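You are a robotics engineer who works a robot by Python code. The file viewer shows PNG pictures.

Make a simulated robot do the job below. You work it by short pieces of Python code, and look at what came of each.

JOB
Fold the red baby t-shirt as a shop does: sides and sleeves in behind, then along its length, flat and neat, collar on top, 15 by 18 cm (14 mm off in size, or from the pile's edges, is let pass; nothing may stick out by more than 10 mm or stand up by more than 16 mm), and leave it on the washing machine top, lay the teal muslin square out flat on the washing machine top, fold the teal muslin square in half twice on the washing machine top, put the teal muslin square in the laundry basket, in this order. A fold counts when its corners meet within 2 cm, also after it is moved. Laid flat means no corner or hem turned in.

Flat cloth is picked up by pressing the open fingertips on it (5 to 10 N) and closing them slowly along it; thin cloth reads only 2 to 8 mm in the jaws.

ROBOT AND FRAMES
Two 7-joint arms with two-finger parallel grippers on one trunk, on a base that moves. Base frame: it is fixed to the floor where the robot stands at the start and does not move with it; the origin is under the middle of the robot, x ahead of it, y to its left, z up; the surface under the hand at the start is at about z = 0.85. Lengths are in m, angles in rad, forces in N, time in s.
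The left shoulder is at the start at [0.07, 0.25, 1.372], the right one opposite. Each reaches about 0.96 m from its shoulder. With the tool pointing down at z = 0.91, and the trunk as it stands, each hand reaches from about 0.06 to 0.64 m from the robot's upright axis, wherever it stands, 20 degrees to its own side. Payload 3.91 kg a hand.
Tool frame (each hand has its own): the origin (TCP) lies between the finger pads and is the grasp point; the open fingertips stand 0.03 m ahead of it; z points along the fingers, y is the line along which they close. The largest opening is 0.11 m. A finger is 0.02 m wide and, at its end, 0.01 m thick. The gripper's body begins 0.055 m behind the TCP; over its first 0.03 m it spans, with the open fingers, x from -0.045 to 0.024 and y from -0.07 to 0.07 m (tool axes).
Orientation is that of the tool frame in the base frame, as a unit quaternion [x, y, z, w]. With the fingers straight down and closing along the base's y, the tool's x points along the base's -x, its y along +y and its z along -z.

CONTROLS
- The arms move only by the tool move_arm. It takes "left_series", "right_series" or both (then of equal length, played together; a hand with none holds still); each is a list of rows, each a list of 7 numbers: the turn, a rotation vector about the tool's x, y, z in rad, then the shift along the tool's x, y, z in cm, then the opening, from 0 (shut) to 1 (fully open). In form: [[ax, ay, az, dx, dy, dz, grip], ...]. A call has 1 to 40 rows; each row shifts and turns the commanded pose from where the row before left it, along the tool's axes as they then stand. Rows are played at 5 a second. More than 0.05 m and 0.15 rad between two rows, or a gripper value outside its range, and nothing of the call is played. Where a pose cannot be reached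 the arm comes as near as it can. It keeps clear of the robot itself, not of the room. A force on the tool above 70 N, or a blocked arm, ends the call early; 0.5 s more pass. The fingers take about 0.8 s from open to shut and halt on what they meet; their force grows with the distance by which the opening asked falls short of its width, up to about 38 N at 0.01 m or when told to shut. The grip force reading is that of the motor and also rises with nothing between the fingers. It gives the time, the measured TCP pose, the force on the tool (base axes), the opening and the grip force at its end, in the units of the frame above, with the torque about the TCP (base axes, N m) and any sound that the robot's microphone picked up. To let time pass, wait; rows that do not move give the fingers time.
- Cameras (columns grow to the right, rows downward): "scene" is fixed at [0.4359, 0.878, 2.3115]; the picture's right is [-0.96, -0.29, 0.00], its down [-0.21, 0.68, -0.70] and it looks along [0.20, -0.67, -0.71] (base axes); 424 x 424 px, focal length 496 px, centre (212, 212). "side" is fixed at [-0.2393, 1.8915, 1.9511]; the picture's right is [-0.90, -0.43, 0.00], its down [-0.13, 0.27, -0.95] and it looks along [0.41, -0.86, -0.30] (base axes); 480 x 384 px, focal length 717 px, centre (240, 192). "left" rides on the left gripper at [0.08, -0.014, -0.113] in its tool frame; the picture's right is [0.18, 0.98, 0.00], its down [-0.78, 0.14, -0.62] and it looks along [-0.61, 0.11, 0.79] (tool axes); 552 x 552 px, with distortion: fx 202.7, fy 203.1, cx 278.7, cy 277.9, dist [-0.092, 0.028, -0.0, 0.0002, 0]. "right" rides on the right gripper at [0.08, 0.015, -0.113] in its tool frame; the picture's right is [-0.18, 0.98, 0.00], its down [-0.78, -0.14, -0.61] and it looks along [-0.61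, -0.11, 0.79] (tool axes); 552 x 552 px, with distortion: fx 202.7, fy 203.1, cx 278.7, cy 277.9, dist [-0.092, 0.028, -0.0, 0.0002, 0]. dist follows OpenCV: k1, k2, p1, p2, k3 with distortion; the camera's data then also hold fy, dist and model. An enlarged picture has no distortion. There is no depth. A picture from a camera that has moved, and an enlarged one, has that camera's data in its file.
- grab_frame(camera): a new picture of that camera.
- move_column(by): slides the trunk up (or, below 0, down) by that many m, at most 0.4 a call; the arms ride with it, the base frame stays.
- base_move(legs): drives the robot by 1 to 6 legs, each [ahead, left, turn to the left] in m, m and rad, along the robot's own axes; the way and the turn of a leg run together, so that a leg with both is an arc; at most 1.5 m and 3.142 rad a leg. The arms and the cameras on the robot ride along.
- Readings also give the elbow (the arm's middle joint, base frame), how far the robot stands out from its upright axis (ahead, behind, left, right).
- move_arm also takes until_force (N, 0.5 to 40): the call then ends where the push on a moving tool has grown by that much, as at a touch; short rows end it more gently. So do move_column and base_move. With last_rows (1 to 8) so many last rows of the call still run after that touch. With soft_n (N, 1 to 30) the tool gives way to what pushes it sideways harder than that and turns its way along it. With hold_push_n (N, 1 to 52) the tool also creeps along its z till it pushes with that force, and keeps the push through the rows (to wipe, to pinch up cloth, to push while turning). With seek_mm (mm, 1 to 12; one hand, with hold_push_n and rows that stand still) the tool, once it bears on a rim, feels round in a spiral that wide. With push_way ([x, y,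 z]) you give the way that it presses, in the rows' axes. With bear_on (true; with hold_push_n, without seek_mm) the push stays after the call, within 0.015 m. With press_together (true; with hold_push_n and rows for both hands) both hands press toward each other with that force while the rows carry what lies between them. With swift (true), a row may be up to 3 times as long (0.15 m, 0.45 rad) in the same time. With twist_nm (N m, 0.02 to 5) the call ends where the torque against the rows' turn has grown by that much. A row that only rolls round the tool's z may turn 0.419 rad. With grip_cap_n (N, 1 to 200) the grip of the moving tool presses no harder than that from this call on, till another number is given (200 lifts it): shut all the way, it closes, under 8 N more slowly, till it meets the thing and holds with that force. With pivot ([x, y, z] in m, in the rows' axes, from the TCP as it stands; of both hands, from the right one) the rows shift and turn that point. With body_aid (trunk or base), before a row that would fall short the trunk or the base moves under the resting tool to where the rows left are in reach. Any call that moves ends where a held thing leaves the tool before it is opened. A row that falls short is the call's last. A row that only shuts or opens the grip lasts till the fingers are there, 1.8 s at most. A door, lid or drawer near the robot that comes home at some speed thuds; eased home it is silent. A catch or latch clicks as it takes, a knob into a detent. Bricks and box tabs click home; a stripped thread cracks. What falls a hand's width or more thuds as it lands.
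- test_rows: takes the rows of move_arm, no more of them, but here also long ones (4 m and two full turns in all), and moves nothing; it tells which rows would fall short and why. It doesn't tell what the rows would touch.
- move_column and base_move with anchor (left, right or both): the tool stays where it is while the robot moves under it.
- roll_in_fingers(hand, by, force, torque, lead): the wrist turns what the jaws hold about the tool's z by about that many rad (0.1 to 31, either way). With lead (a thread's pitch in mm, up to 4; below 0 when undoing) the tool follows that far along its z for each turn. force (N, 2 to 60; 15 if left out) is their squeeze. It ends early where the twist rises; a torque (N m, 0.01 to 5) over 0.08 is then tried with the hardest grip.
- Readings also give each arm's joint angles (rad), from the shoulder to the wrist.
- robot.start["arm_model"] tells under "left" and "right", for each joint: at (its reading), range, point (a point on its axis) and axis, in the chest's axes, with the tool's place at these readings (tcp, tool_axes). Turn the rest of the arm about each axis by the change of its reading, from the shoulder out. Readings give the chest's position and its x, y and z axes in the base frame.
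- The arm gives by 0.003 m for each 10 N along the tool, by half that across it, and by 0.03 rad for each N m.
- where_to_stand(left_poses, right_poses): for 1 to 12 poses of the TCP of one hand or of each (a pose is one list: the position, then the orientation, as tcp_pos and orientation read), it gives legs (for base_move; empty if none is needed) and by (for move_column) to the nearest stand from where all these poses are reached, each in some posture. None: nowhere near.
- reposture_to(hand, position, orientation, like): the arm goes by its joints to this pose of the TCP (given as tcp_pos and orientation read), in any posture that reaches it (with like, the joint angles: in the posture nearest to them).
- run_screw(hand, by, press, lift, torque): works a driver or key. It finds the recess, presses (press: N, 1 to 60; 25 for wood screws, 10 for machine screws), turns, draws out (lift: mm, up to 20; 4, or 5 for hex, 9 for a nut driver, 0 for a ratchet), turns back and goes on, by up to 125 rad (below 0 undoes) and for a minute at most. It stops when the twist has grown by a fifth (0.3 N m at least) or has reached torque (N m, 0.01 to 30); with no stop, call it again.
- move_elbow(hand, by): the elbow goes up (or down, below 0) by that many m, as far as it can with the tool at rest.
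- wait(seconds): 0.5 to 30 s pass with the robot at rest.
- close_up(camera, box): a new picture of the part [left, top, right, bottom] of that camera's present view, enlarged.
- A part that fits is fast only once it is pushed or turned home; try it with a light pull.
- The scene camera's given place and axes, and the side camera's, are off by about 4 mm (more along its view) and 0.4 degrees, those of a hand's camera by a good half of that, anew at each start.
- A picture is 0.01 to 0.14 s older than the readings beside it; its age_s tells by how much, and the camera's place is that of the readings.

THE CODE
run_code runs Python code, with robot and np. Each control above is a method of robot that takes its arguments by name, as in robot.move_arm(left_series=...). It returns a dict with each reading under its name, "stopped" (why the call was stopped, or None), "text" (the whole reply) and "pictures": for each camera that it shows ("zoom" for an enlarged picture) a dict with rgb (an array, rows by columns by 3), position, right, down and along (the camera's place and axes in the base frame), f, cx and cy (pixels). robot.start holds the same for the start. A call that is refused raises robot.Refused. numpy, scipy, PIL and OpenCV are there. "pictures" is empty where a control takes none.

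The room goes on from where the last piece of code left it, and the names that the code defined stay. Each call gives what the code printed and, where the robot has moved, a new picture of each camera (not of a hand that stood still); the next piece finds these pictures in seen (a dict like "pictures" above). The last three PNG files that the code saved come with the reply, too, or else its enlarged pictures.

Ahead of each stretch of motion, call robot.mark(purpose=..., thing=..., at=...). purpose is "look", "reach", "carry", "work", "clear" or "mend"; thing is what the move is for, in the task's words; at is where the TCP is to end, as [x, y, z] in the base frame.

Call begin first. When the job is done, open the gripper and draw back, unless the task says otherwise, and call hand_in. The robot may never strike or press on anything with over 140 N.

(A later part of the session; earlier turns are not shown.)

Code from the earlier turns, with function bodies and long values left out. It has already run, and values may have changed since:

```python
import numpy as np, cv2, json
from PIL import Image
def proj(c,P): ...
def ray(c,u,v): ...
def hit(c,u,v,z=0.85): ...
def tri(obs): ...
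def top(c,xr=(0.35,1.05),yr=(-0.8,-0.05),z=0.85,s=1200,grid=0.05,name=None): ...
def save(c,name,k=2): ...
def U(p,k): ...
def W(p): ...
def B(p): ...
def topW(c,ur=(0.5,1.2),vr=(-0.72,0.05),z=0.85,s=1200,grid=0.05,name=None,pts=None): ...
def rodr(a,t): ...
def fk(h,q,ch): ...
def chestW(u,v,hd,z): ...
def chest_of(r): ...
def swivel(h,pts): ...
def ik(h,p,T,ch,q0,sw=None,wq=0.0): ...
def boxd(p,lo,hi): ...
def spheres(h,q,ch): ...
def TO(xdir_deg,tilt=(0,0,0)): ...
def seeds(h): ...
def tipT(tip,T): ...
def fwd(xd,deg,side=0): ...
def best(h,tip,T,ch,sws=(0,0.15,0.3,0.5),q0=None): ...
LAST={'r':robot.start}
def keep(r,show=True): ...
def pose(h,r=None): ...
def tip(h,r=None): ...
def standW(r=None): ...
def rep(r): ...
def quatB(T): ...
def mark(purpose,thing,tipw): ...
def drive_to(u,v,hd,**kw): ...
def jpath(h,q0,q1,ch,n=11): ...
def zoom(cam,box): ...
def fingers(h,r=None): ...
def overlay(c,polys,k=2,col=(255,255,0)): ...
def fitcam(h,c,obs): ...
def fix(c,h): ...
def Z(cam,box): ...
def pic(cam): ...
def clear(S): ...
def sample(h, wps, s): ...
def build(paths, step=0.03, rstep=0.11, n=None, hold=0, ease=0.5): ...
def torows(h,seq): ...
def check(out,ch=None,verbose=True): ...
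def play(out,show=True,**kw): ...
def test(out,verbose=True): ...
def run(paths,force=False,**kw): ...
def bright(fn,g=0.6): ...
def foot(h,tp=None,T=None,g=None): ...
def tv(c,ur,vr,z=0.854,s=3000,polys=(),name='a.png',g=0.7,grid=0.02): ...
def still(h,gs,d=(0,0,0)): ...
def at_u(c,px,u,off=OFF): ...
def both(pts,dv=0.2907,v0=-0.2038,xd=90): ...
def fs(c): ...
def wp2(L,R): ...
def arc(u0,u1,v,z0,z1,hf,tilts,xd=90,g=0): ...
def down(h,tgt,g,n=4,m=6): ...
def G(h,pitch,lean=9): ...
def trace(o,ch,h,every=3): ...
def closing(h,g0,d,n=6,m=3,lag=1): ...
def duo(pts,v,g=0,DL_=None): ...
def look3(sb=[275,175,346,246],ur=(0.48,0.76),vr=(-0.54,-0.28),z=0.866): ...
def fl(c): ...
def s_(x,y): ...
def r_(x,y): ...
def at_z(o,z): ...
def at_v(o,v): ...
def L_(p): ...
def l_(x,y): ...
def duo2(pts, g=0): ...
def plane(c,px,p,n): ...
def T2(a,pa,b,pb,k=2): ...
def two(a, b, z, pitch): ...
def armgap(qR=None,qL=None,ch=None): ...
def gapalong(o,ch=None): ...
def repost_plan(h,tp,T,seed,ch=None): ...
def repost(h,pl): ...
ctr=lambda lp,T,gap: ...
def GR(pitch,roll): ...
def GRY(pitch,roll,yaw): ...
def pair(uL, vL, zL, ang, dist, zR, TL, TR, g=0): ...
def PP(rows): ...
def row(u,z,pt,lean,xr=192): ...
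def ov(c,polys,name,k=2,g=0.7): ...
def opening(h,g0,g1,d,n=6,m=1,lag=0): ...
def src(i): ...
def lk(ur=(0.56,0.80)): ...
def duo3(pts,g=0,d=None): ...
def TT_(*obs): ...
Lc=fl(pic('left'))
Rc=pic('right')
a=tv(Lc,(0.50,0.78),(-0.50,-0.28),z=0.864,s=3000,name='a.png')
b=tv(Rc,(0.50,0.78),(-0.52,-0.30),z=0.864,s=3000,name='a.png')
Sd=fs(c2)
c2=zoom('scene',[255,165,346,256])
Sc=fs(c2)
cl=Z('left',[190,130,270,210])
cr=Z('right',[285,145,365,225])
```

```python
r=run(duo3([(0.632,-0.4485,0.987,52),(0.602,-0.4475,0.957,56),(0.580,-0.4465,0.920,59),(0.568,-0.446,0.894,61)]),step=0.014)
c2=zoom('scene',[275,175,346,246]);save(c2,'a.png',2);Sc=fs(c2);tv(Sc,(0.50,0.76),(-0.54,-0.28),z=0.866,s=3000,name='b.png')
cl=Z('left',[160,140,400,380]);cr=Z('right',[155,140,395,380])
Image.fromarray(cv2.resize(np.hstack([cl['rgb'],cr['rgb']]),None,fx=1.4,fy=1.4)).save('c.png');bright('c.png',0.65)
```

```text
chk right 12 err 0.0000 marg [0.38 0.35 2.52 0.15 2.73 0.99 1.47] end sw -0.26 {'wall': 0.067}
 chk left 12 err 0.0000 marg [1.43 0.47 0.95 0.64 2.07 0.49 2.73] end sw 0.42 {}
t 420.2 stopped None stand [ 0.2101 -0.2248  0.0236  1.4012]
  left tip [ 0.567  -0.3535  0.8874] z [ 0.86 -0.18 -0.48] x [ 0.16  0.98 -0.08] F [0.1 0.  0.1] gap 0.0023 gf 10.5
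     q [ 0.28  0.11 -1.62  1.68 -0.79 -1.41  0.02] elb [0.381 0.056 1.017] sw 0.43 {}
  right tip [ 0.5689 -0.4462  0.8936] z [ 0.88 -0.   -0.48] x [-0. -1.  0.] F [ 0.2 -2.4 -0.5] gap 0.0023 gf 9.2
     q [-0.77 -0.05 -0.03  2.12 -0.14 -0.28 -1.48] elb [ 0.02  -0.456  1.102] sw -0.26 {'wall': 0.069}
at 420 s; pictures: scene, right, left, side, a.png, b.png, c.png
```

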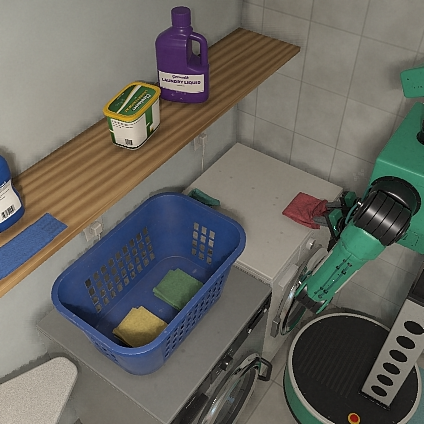

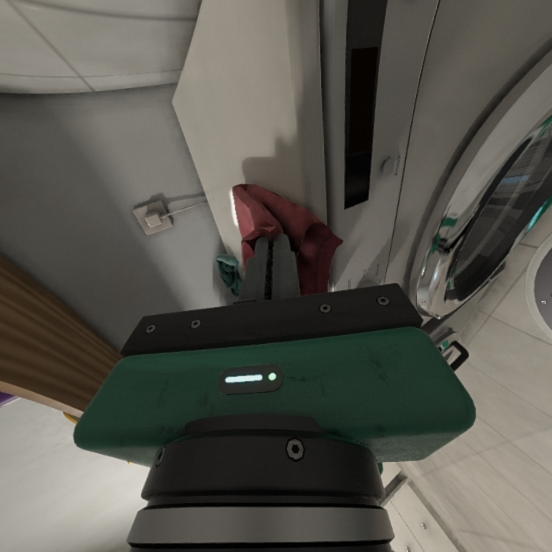

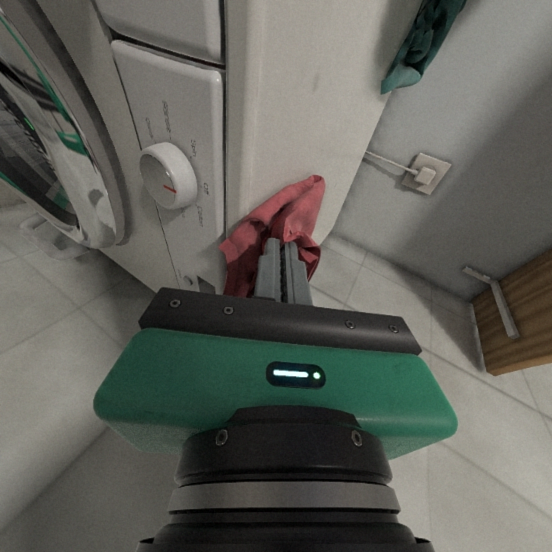

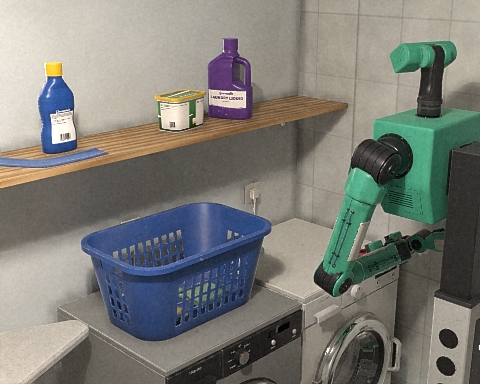

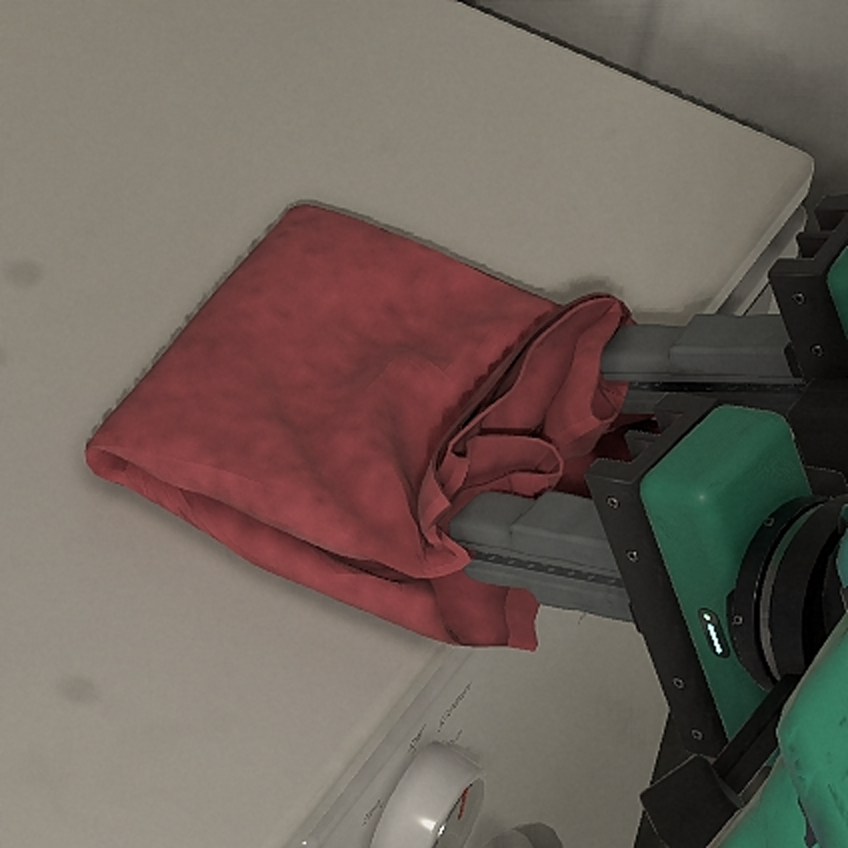

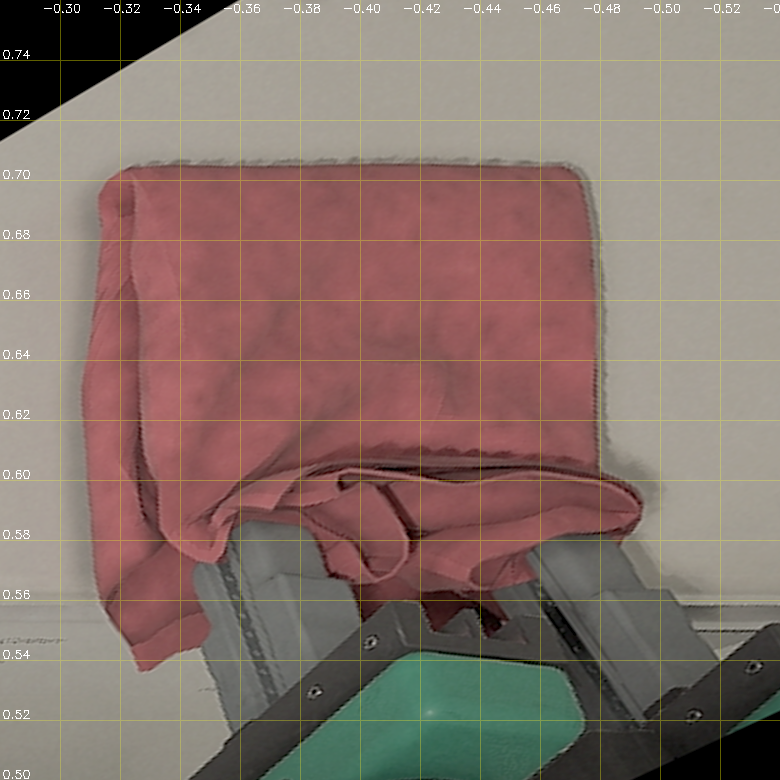

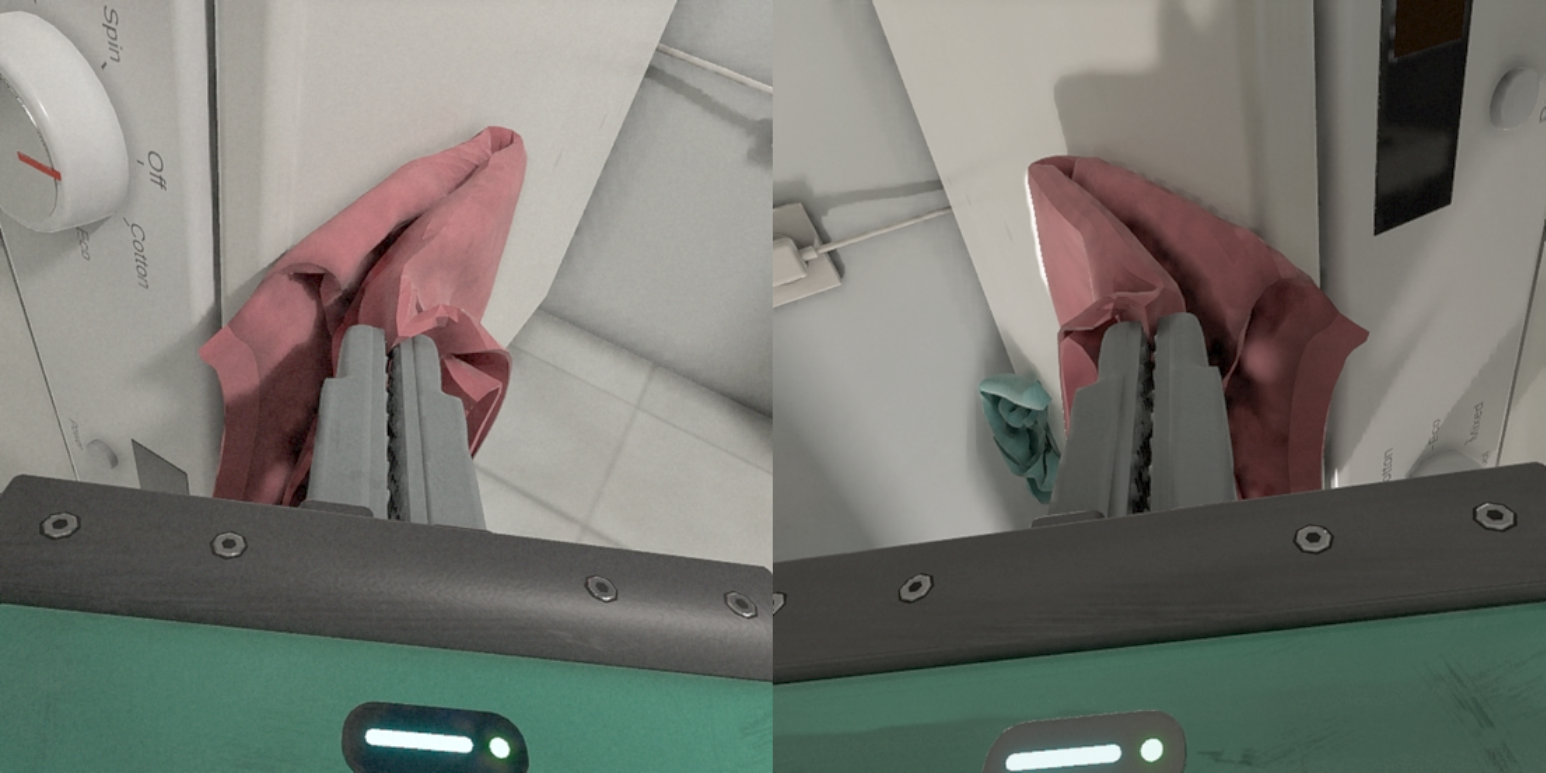

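```python
Lz=fl(cl);Rz=cr
def l_(x,y): return (Lz,*U((x,y),1.4))
def r_(x,y): return (Rz,*U((x-773,y),1.4))
def s_(x,y): return (Sc,*U((x,y),2))
print('collar L',TT_(s_(534,649),l_(199,350)))
print('band L',TT_(s_(508,646),l_(224,324)))
print('shoulder L',TT_(s_(447,643),l_(272,276)))
print('fold L',TT_(s_(87,460),l_(505,127)))
print('fold R',TT_(s_(300,204),r_(1032,165)))
print('hem top R',TT_(s_(622,305),r_(1060,330)))
print('hem corner L',TT_(s_(432,545),l_(450,315)))
def at_v(o,v):
    d=W(ray(*o));p=W(o[0]['position']);return (p+d*(v-p[1])/d[1]).round(4)
for v in (-0.435,-0.44,-0.445): print('collar R',at_v(r_(1368,334),v))
print(W(Rz['position']),W(Lz['position']))
```

```text
collar L (array([ 0.538 , -0.3323,  0.8611]), array([0.4, 0.4]))
band L (array([ 0.5453, -0.3281,  0.8621]), array([0.8, 0.8]))
shoulder L (array([ 0.5628, -0.3214,  0.861 ]), array([3., 3.]))
fold L (array([ 0.7008, -0.3196,  0.8659]), array([1.9, 1.9]))
fold R (array([ 0.7023, -0.4698,  0.8737]), array([4.4, 4.4]))
hem top R (array([ 0.5763, -0.4551,  0.9101]), array([6.6, 6.6]))
hem corner L (array([ 0.5731, -0.3165,  0.9047]), array([2., 2.]))
collar R [ 0.5533 -0.435   0.8369]
collar R [ 0.5468 -0.44    0.843 ]
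collar R [ 0.5403 -0.445   0.8491]
[ 0.4362 -0.5251  0.9466] [ 0.4567 -0.2362  0.9395]
at 420 s; pictures: none, as the robot has not moved
```

```python
r=run(duo3([(0.561,-0.446,0.884,62)]),step=0.008,show=False)
mark('clear','red baby t-shirt',(0.495,-0.446,0.885))
P=duo3([(0.559,-0.446,0.886,62),(0.548,-0.446,0.888,62),(0.525,-0.446,0.888,63),(0.495,-0.446,0.888,64)])
for h in P: P[h]=[(a,b,g) for (a,b,_),g in zip(P[h],(0.013,0.018,0.020,0.03))]
o=build(P,step=0.008);check(o);ok=test(o,False)
if ok:
    r=play({h:still(h,[0.013]*2)+s for h,s in o.items()})
def look4():
    global Sc,Lz,Rz
    c2=zoom('scene',[275,175,346,246]);save(c2,'a.png',2);Sc=fs(c2);tv(Sc,(0.48,0.74),(-0.54,-0.28),z=0.868,s=3000,name='b.png')
    cl=Z('left',[160,140,400,380]);cr=Z('right',[155,140,395,380]);Lz=fl(cl);Rz=cr
    Image.fromarray(cv2.resize(np.hstack([cl['rgb'],cr['rgb']]),None,fx=1.4,fy=1.4)).save('c.png');bright('c.png',0.65)
look4()
```

```text
chk right 2 err 0.0000 marg [0.37 0.35 2.54 0.41 2.72 1.75 1.52] end sw -0.28 {'wall': 0.069}
 chk left 2 err 0.0000 marg [1.42 0.5  0.93 0.85 2.04 0.6  2.95] end sw 0.41 {}
 chk right 11 err 0.0000 marg [0.2  0.33 2.54 0.41 2.71 1.78 1.52] end sw -1.02 {'wall': 0.069}
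 chk left 11 err 0.0000 marg [1.34 0.5  0.84 0.85 1.91 0.51 2.92] end sw 0.27 {}
t 429.7 stopped None stand [ 0.2101 -0.2248  0.0236  1.4015]
  left tip [ 0.4923 -0.3542  0.8821] z [ 0.88 -0.17 -0.43] x [ 0.15  0.99 -0.07] F [0.2 0.1 0.7] gap 0.0304 gf 0.1
     q [ 0.18  0.1  -1.72  1.67 -0.96 -1.5   0.08] elb [0.34  0.051 1.008] sw 0.26 {}
  right tip [ 0.4946 -0.446   0.8885] z [ 0.9   0.01 -0.44] x [ 0.01 -1.   -0.  ] F [-0.2 -2.5  0. ] gap 0.029 gf 0.1
     q [-0.96 -0.06 -0.02  2.1  -0.17 -0.02 -1.46] elb [-0.032 -0.453  1.156] sw -1.07 {'wall': 0.068}
at 430 s; pictures: scene, right, left, side, a.png, b.png, c.png
```

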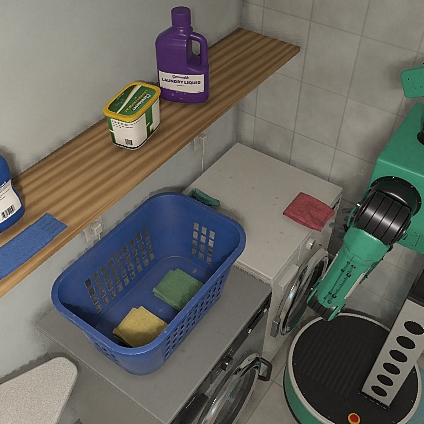

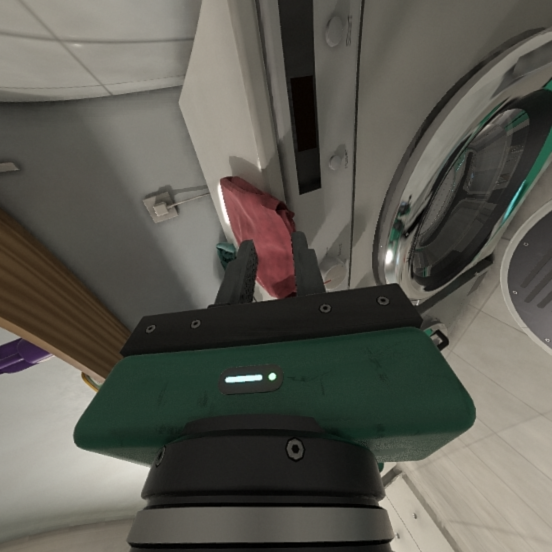

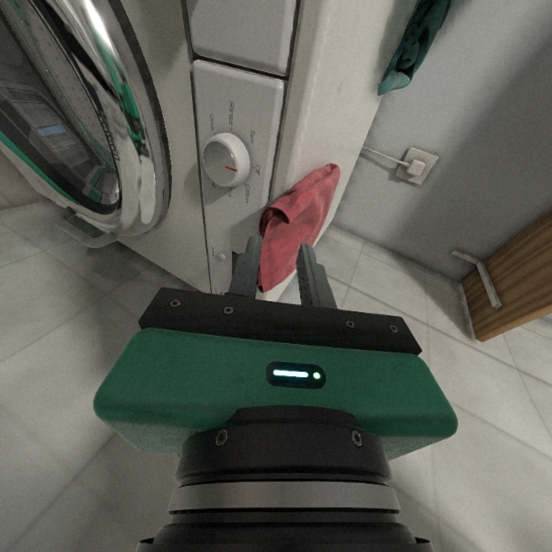

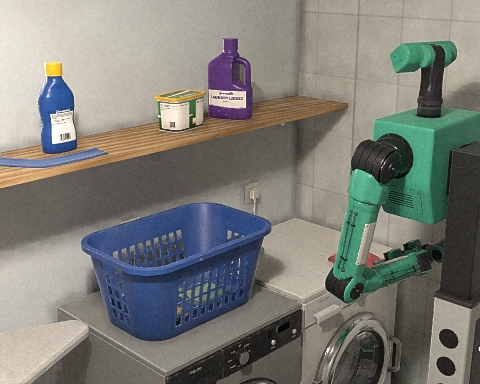

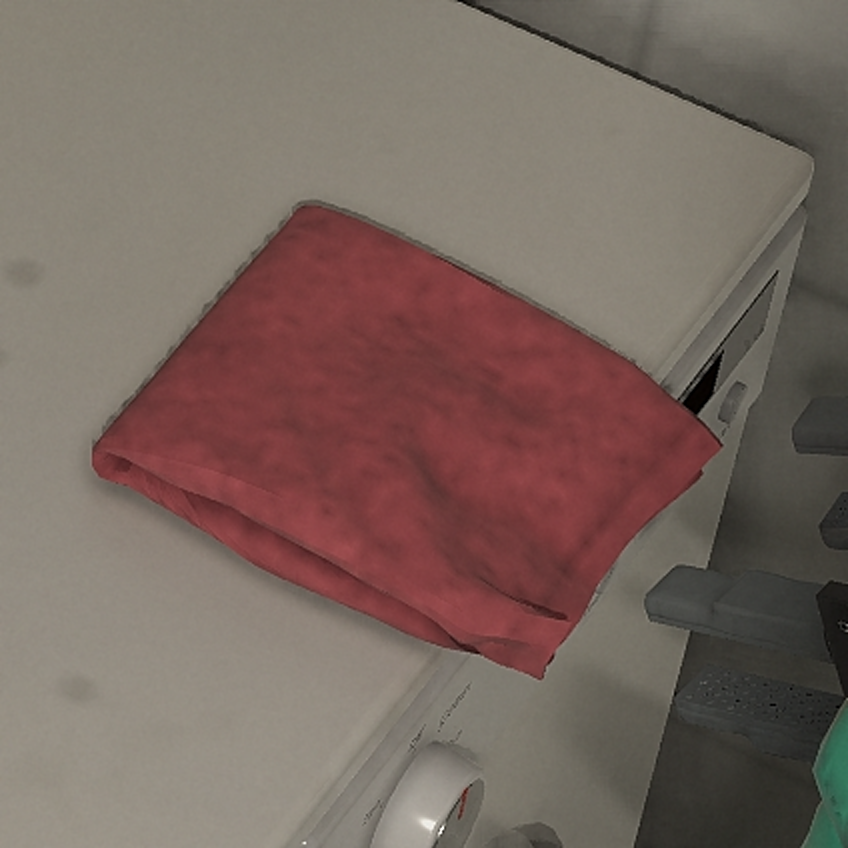

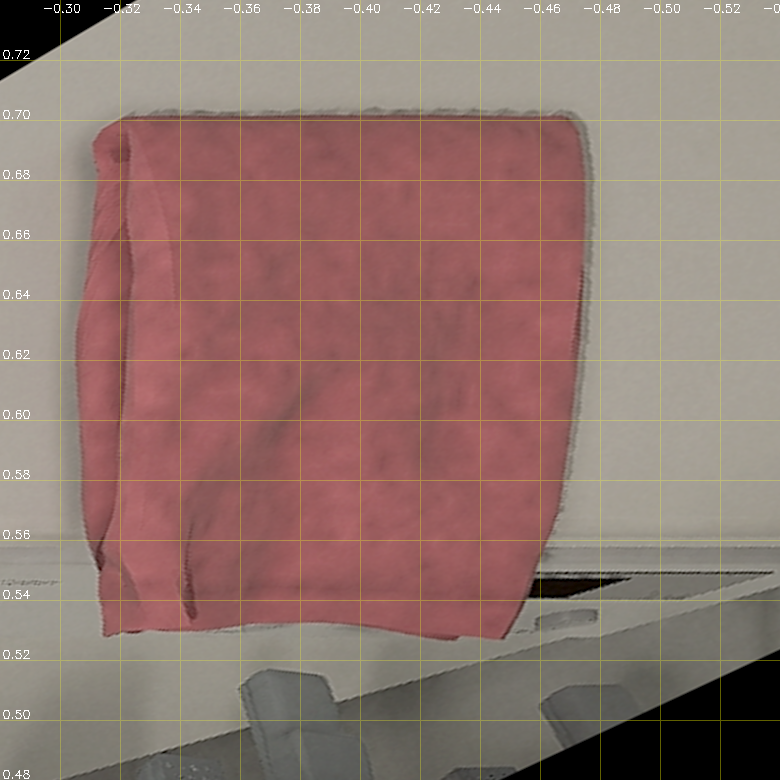

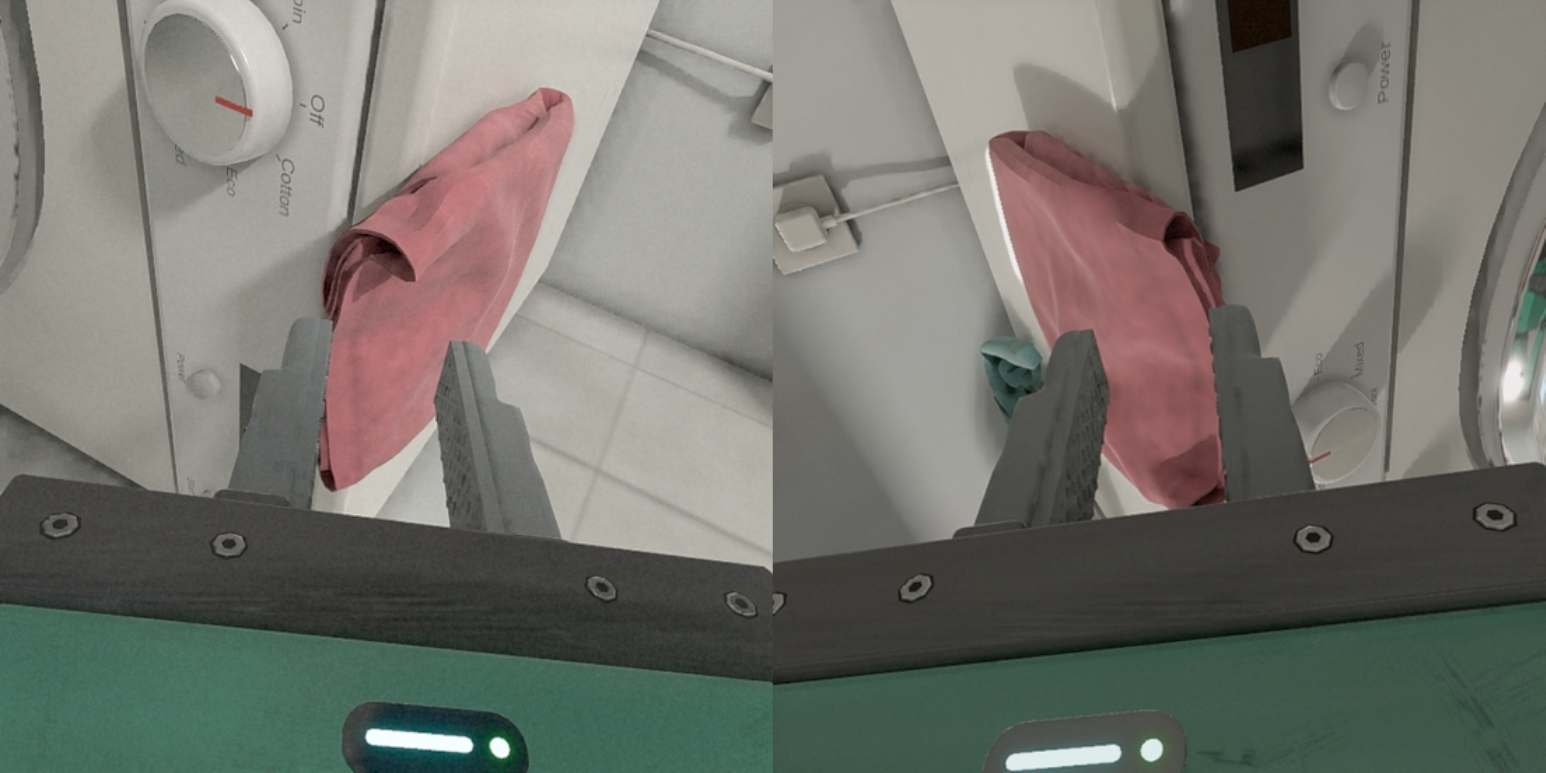

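```python
cl=Z('left',[235,190,315,270]);cr=Z('right',[240,185,320,265]);Lz2=fl(cl);Rz2=cr
Image.fromarray(cv2.resize(np.hstack([cl['rgb'],cr['rgb']]),None,fx=1.4,fy=1.4)).save('c.png');bright('c.png',0.55)
c2=zoom('scene',[305,200,340,235]);save(c2,'a.png',2);bright('a.png',0.7);Sc2=fs(c2)
print('hem L corner',TT_(s_(543,679),l_(340,237)))
print('hem L pleat',TT_(s_(570,620),l_(415,280)))
print('hem R corner',TT_(s_(722,446),r_(1172,215)),TT_(s_(722,446),l_(333,490)),TT_(r_(1172,215),l_(333,490)))
print('collar R',TT_(s_(701,474),r_(1219,252)))
print('fold L',TT_(s_(94,462),l_(555,89)))
print('fold R',TT_(s_(303,205),r_(992,140)))
```

```text
hem L corner (array([ 0.5324, -0.3326,  0.8512]), array([1.6, 1.6]))
hem L pleat (array([ 0.5289, -0.3343,  0.8794]), array([0.5, 0.5]))
hem R corner (array([ 0.5331, -0.4634,  0.8577]), array([4.7, 4.7])) (array([ 0.5281, -0.4464,  0.8673]), array([1.6, 1.6])) (array([ 0.542 , -0.4639,  0.8597]), array([1.5, 1.5]))
collar R (array([ 0.5327, -0.4507,  0.8481]), array([0.1, 0.1]))
fold L (array([ 0.6981, -0.3199,  0.8666]), array([2.2, 2.2]))
fold R (array([ 0.7005, -0.4695,  0.8754]), array([5.2, 5.2]))
at 430 s; pictures: c.png, a.png
```

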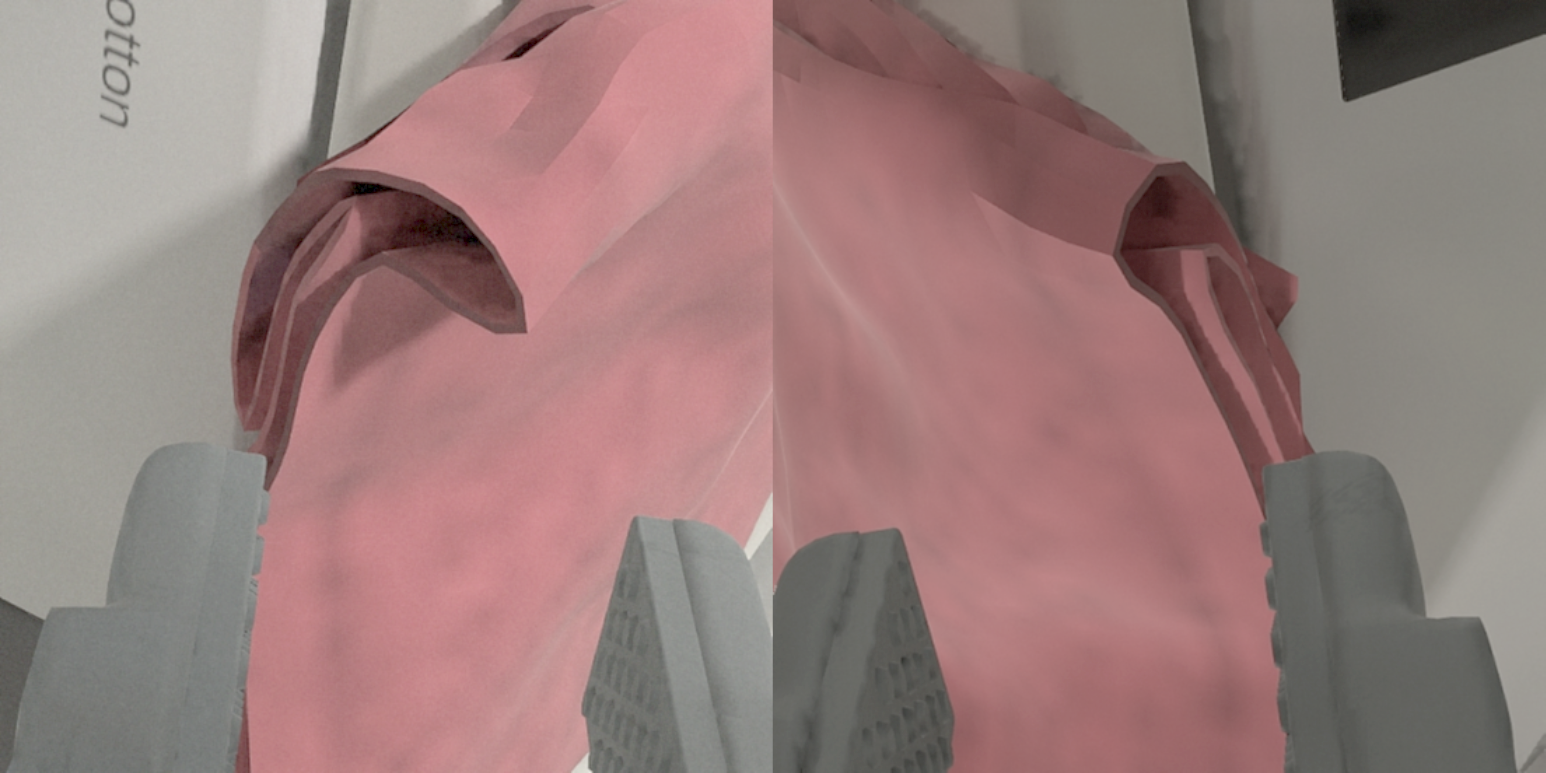

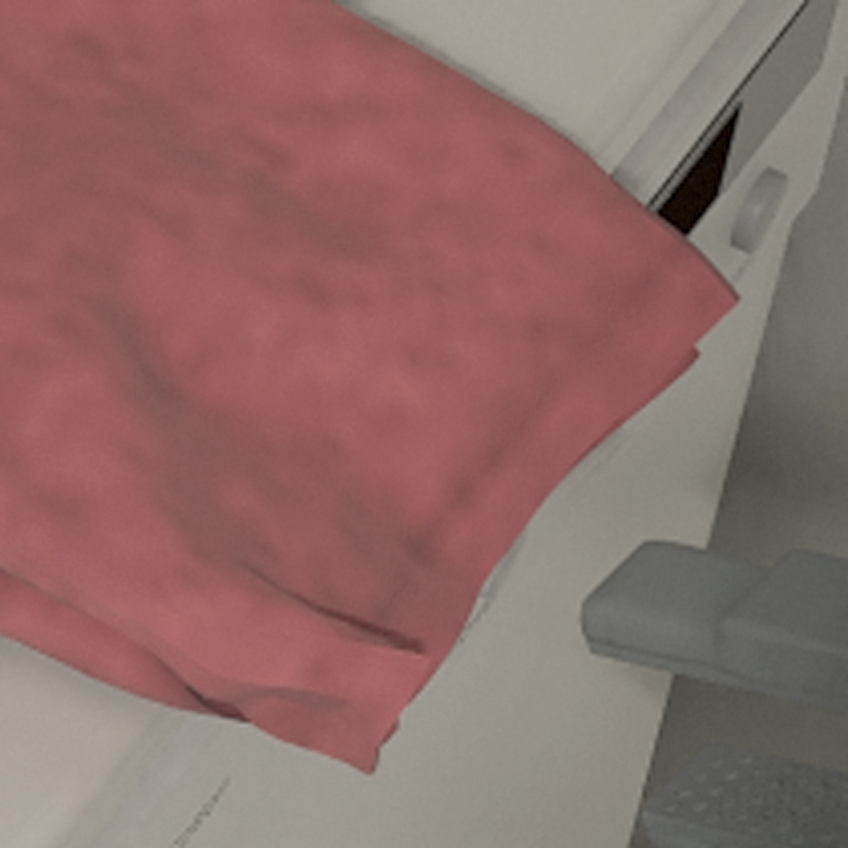

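```python
def jaw(lps,pitch=60,vR=-0.4445,vL=-0.3425,dL=(0,0,0)):
    out={'right':[],'left':[]}
    for u,z,g in lps:
        for h,v,ln in (('right',vR,0),('left',vL,10)):
            T=G(h,pitch,ln);up=T[:,1]*np.sign(T[2,1])
            c=np.array([u,v,z])+up*g/2
            if h=='left': c=L_(c)+np.array(dL)
            out[h].append((c,T,g if g>0.0045 else 0))
    return out
mark('reach','red baby t-shirt',(0.563,-0.4445,0.865))
P=jaw([(0.497,0.845,0.055),(0.512,0.826,0.078),(0.540,0.825,0.078),(0.554,0.826,0.078)])
for h in P: print(h,[w[0].round(3) for w in P[h]])
o=build(P,step=0.012);print(check(o),test(o,False),gapalong(o));trace(o,chest_of(LAST['r']),'right',2)
```

```text
right [array([ 0.511, -0.444,  0.869]), array([ 0.532, -0.444,  0.86 ]), array([ 0.56 , -0.444,  0.859]), array([ 0.574, -0.444,  0.86 ])]
left [array([ 0.503, -0.354,  0.864]), array([ 0.524, -0.354,  0.855]), array([ 0.552, -0.354,  0.854]), array([ 0.566, -0.354,  0.855])]
 chk right 10 err 0.0000 marg [0.21 0.34 2.54 0.42 2.7  1.75 1.54] end sw -0.25 {'wall': 0.069}
 chk left 10 err 0.0000 marg [1.34 0.5  0.85 0.85 1.92 0.52 2.91] end sw 0.43 {}
True True [0.002 0.002 0.002 0.002 0.002 0.002 0.002 0.002 0.002 0.002]
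right [ 0.498 -0.446  0.883] [-0.94 -0.06 -0.02  2.09 -0.17 -0.06 -1.46] e0.000 elb [-0.03 -0.45  1.15]
right [ 0.509 -0.445  0.87 ] [-0.89 -0.07 -0.03  2.08 -0.17 -0.14 -1.47] e0.000 elb [-0.02 -0.45  1.14]
right [ 0.529 -0.444  0.86 ] [-0.83 -0.06 -0.03  2.04 -0.16 -0.17 -1.46] e0.000 elb [-0.   -0.45  1.12]
right [ 0.55  -0.444  0.859] [-0.78 -0.06 -0.03  2.03 -0.16 -0.21 -1.46] e0.000 elb [ 0.01 -0.45  1.1 ]
right [ 0.568 -0.444  0.859] [-0.74 -0.05 -0.03  2.02 -0.16 -0.24 -1.46] e0.000 elb [ 0.03 -0.46  1.09]
at 430 s; pictures: scene, side
```

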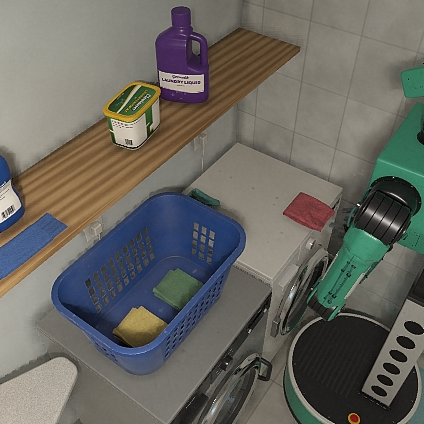

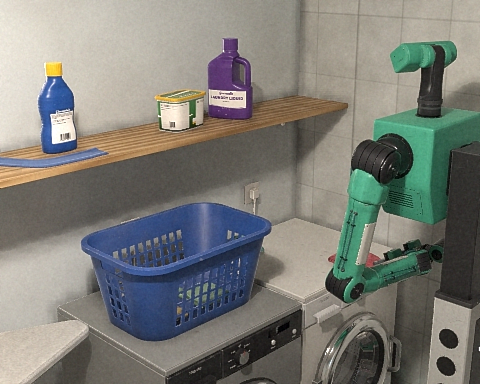

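```python
P=jaw([(0.497,0.845,0.055),(0.512,0.826,0.078),(0.540,0.825,0.078),(0.551,0.826,0.078)])
r=run(P,step=0.012)
look4()
```

```text
chk right 9 err 0.0000 marg [0.22 0.34 2.54 0.42 2.7  1.76 1.54] end sw -0.26 {'wall': 0.069}
 chk left 9 err 0.0000 marg [1.34 0.5  0.85 0.85 1.93 0.52 2.91] end sw 0.42 {}
t 431.9 stopped None stand [ 0.2101 -0.2248  0.0236  1.4018]
  left tip [ 0.5638 -0.3542  0.8552] z [ 0.85 -0.18 -0.49] x [ 0.15  0.98 -0.09] F [-0.2  0.3  0.5] gap 0.0783 gf 0.0
     q [ 0.26  0.1  -1.63  1.6  -0.81 -1.36  0.09] elb [0.374 0.052 1.016] sw 0.42 {}
  right tip [ 0.5718 -0.4449  0.8587] z [ 0.86 -0.   -0.5 ] x [ 0. -1.  0.] F [ 0.1 -2.  -0.3] gap 0.078 gf 0.1
     q [-0.73 -0.07 -0.02  2.02 -0.1  -0.24 -1.53] elb [ 0.031 -0.449  1.092] sw -0.28 {'wall': 0.071, 'top': 0.075}
at 432 s; pictures: scene, right, left, side, a.png, b.png, c.png
```

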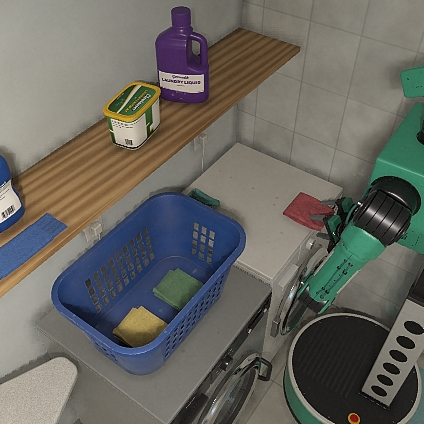

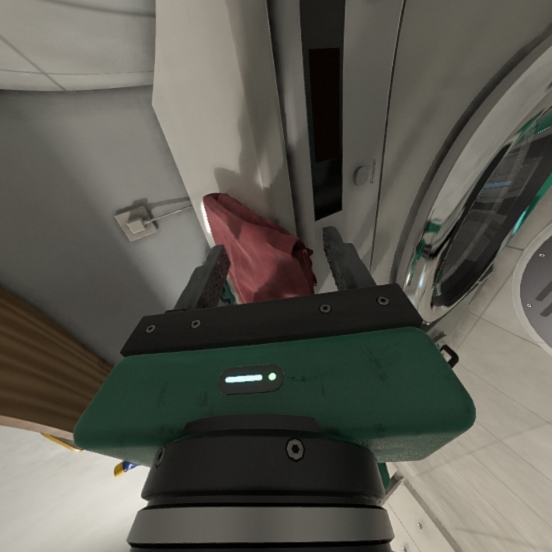

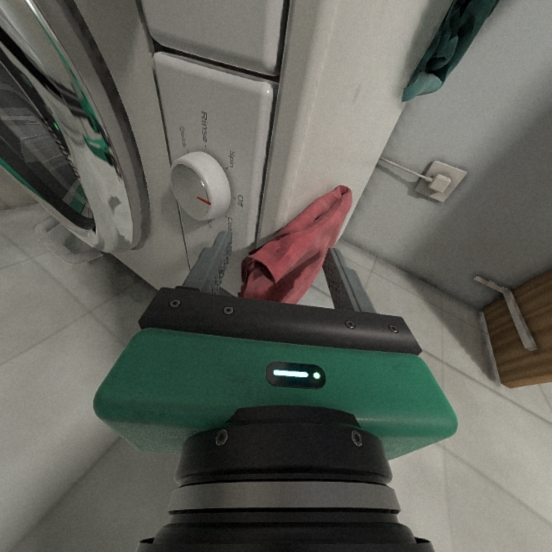

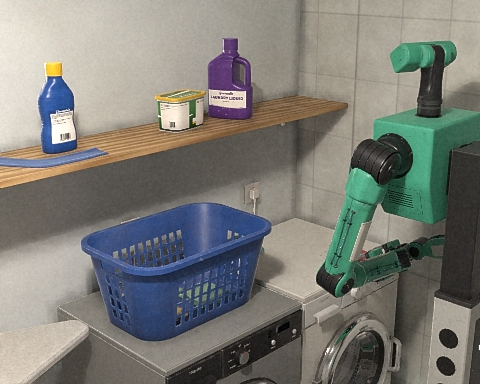

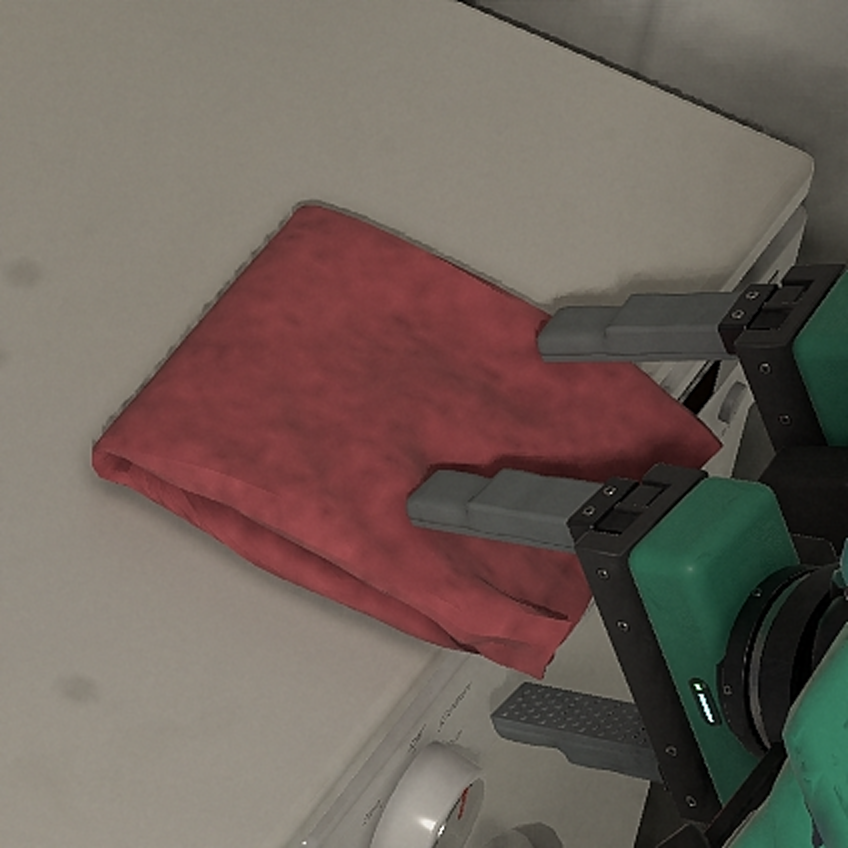

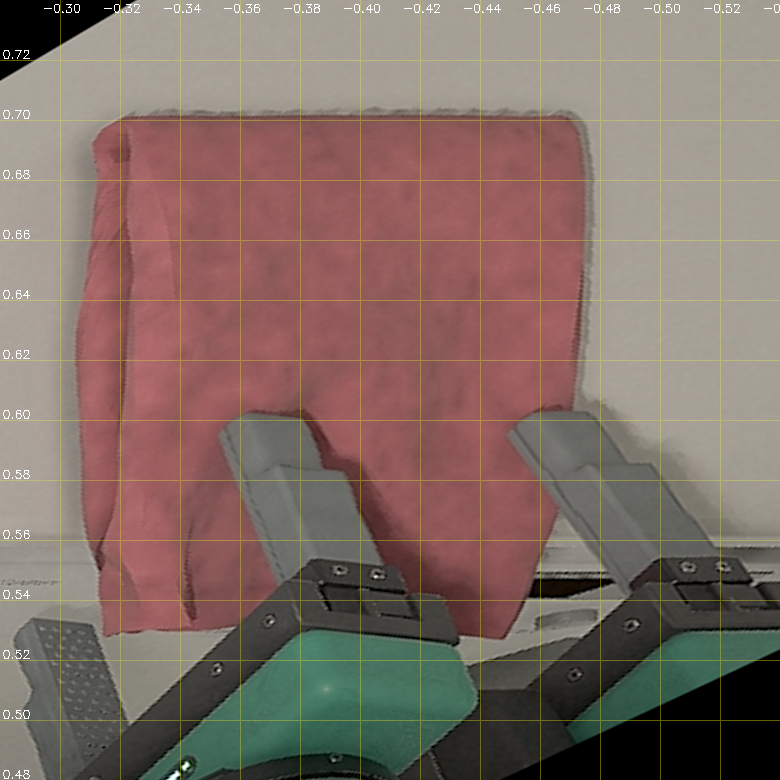

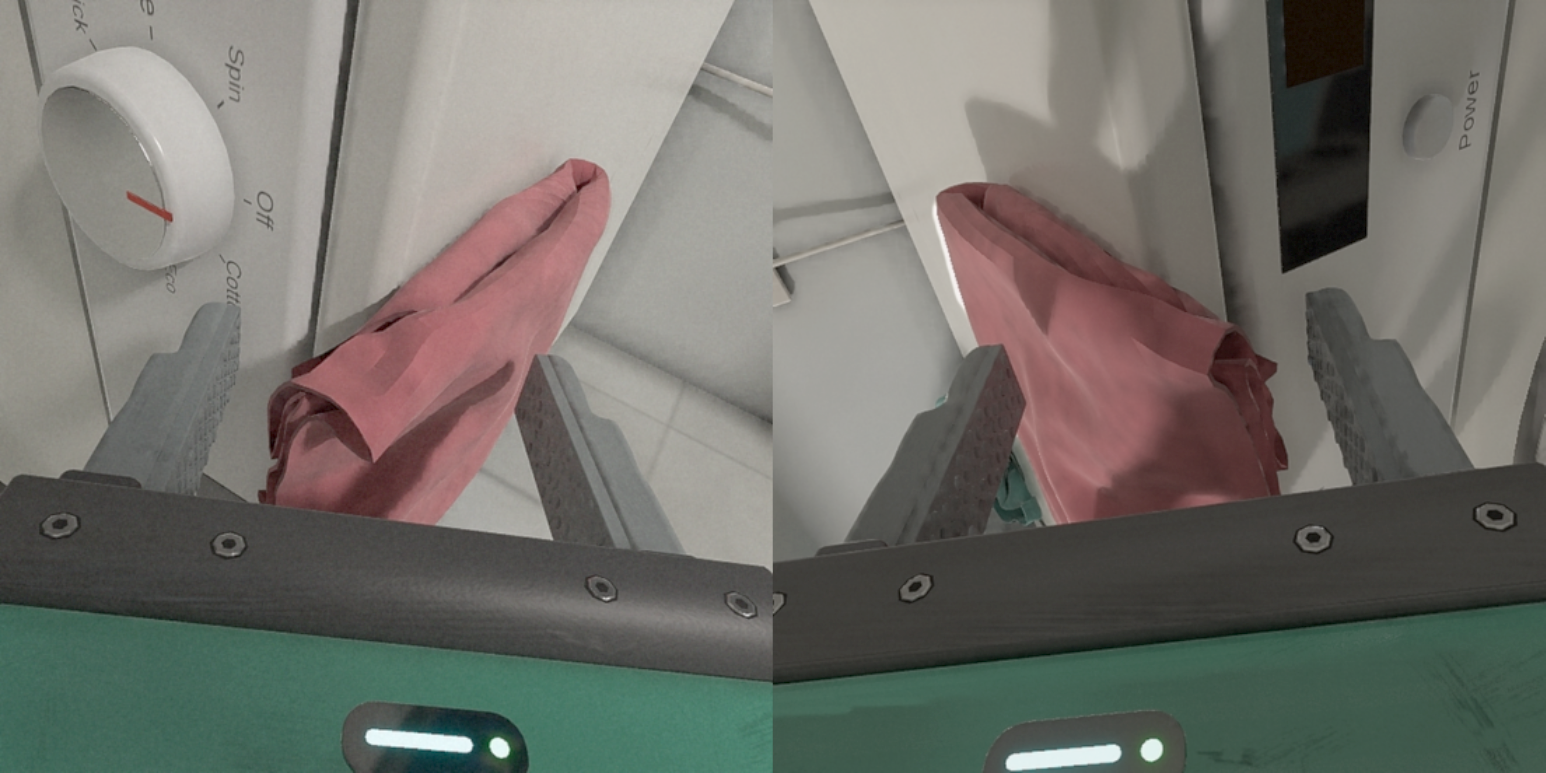

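```python
P=jaw([(0.556,0.829,0.072),(0.554,0.842,0.055),(0.555,0.853,0.034),(0.558,0.861,0.016),(0.560,0.864,0.004)],pitch=62)
r=run(P,step=0.005,hold=3)
look4()
```

```text
chk right 8 err 0.0000 marg [0.39 0.33 2.55 0.48 2.76 1.81 1.47] end sw -0.32 {}
 chk left 8 err 0.0000 marg [1.41 0.5  0.92 0.91 2.01 0.62 2.9 ] end sw 0.40 {}
t 433.5 stopped None stand [ 0.2101 -0.2248  0.0236  1.4018]
  left tip [ 0.552  -0.3533  0.8609] z [ 0.87 -0.17 -0.46] x [ 0.16  0.98 -0.08] F [0.2 0.2 0.6] gap 0.0046 gf 37.8
     q [ 0.25  0.1  -1.65  1.61 -0.86 -1.39  0.09] elb [0.368 0.052 1.014] sw 0.39 {}
  right tip [ 0.5606 -0.4445  0.8666] z [ 0.88 -0.01 -0.47] x [-0.01 -1.   -0.  ] F [ 0.7 -2.2  1. ] gap 0.0061 gf 24.4
     q [-0.77 -0.08 -0.02  2.03 -0.11 -0.18 -1.52] elb [ 0.019 -0.445  1.103] sw -0.35 {'wall': 0.072}
at 434 s; pictures: scene, right, left, side, a.png, b.png, c.png
```

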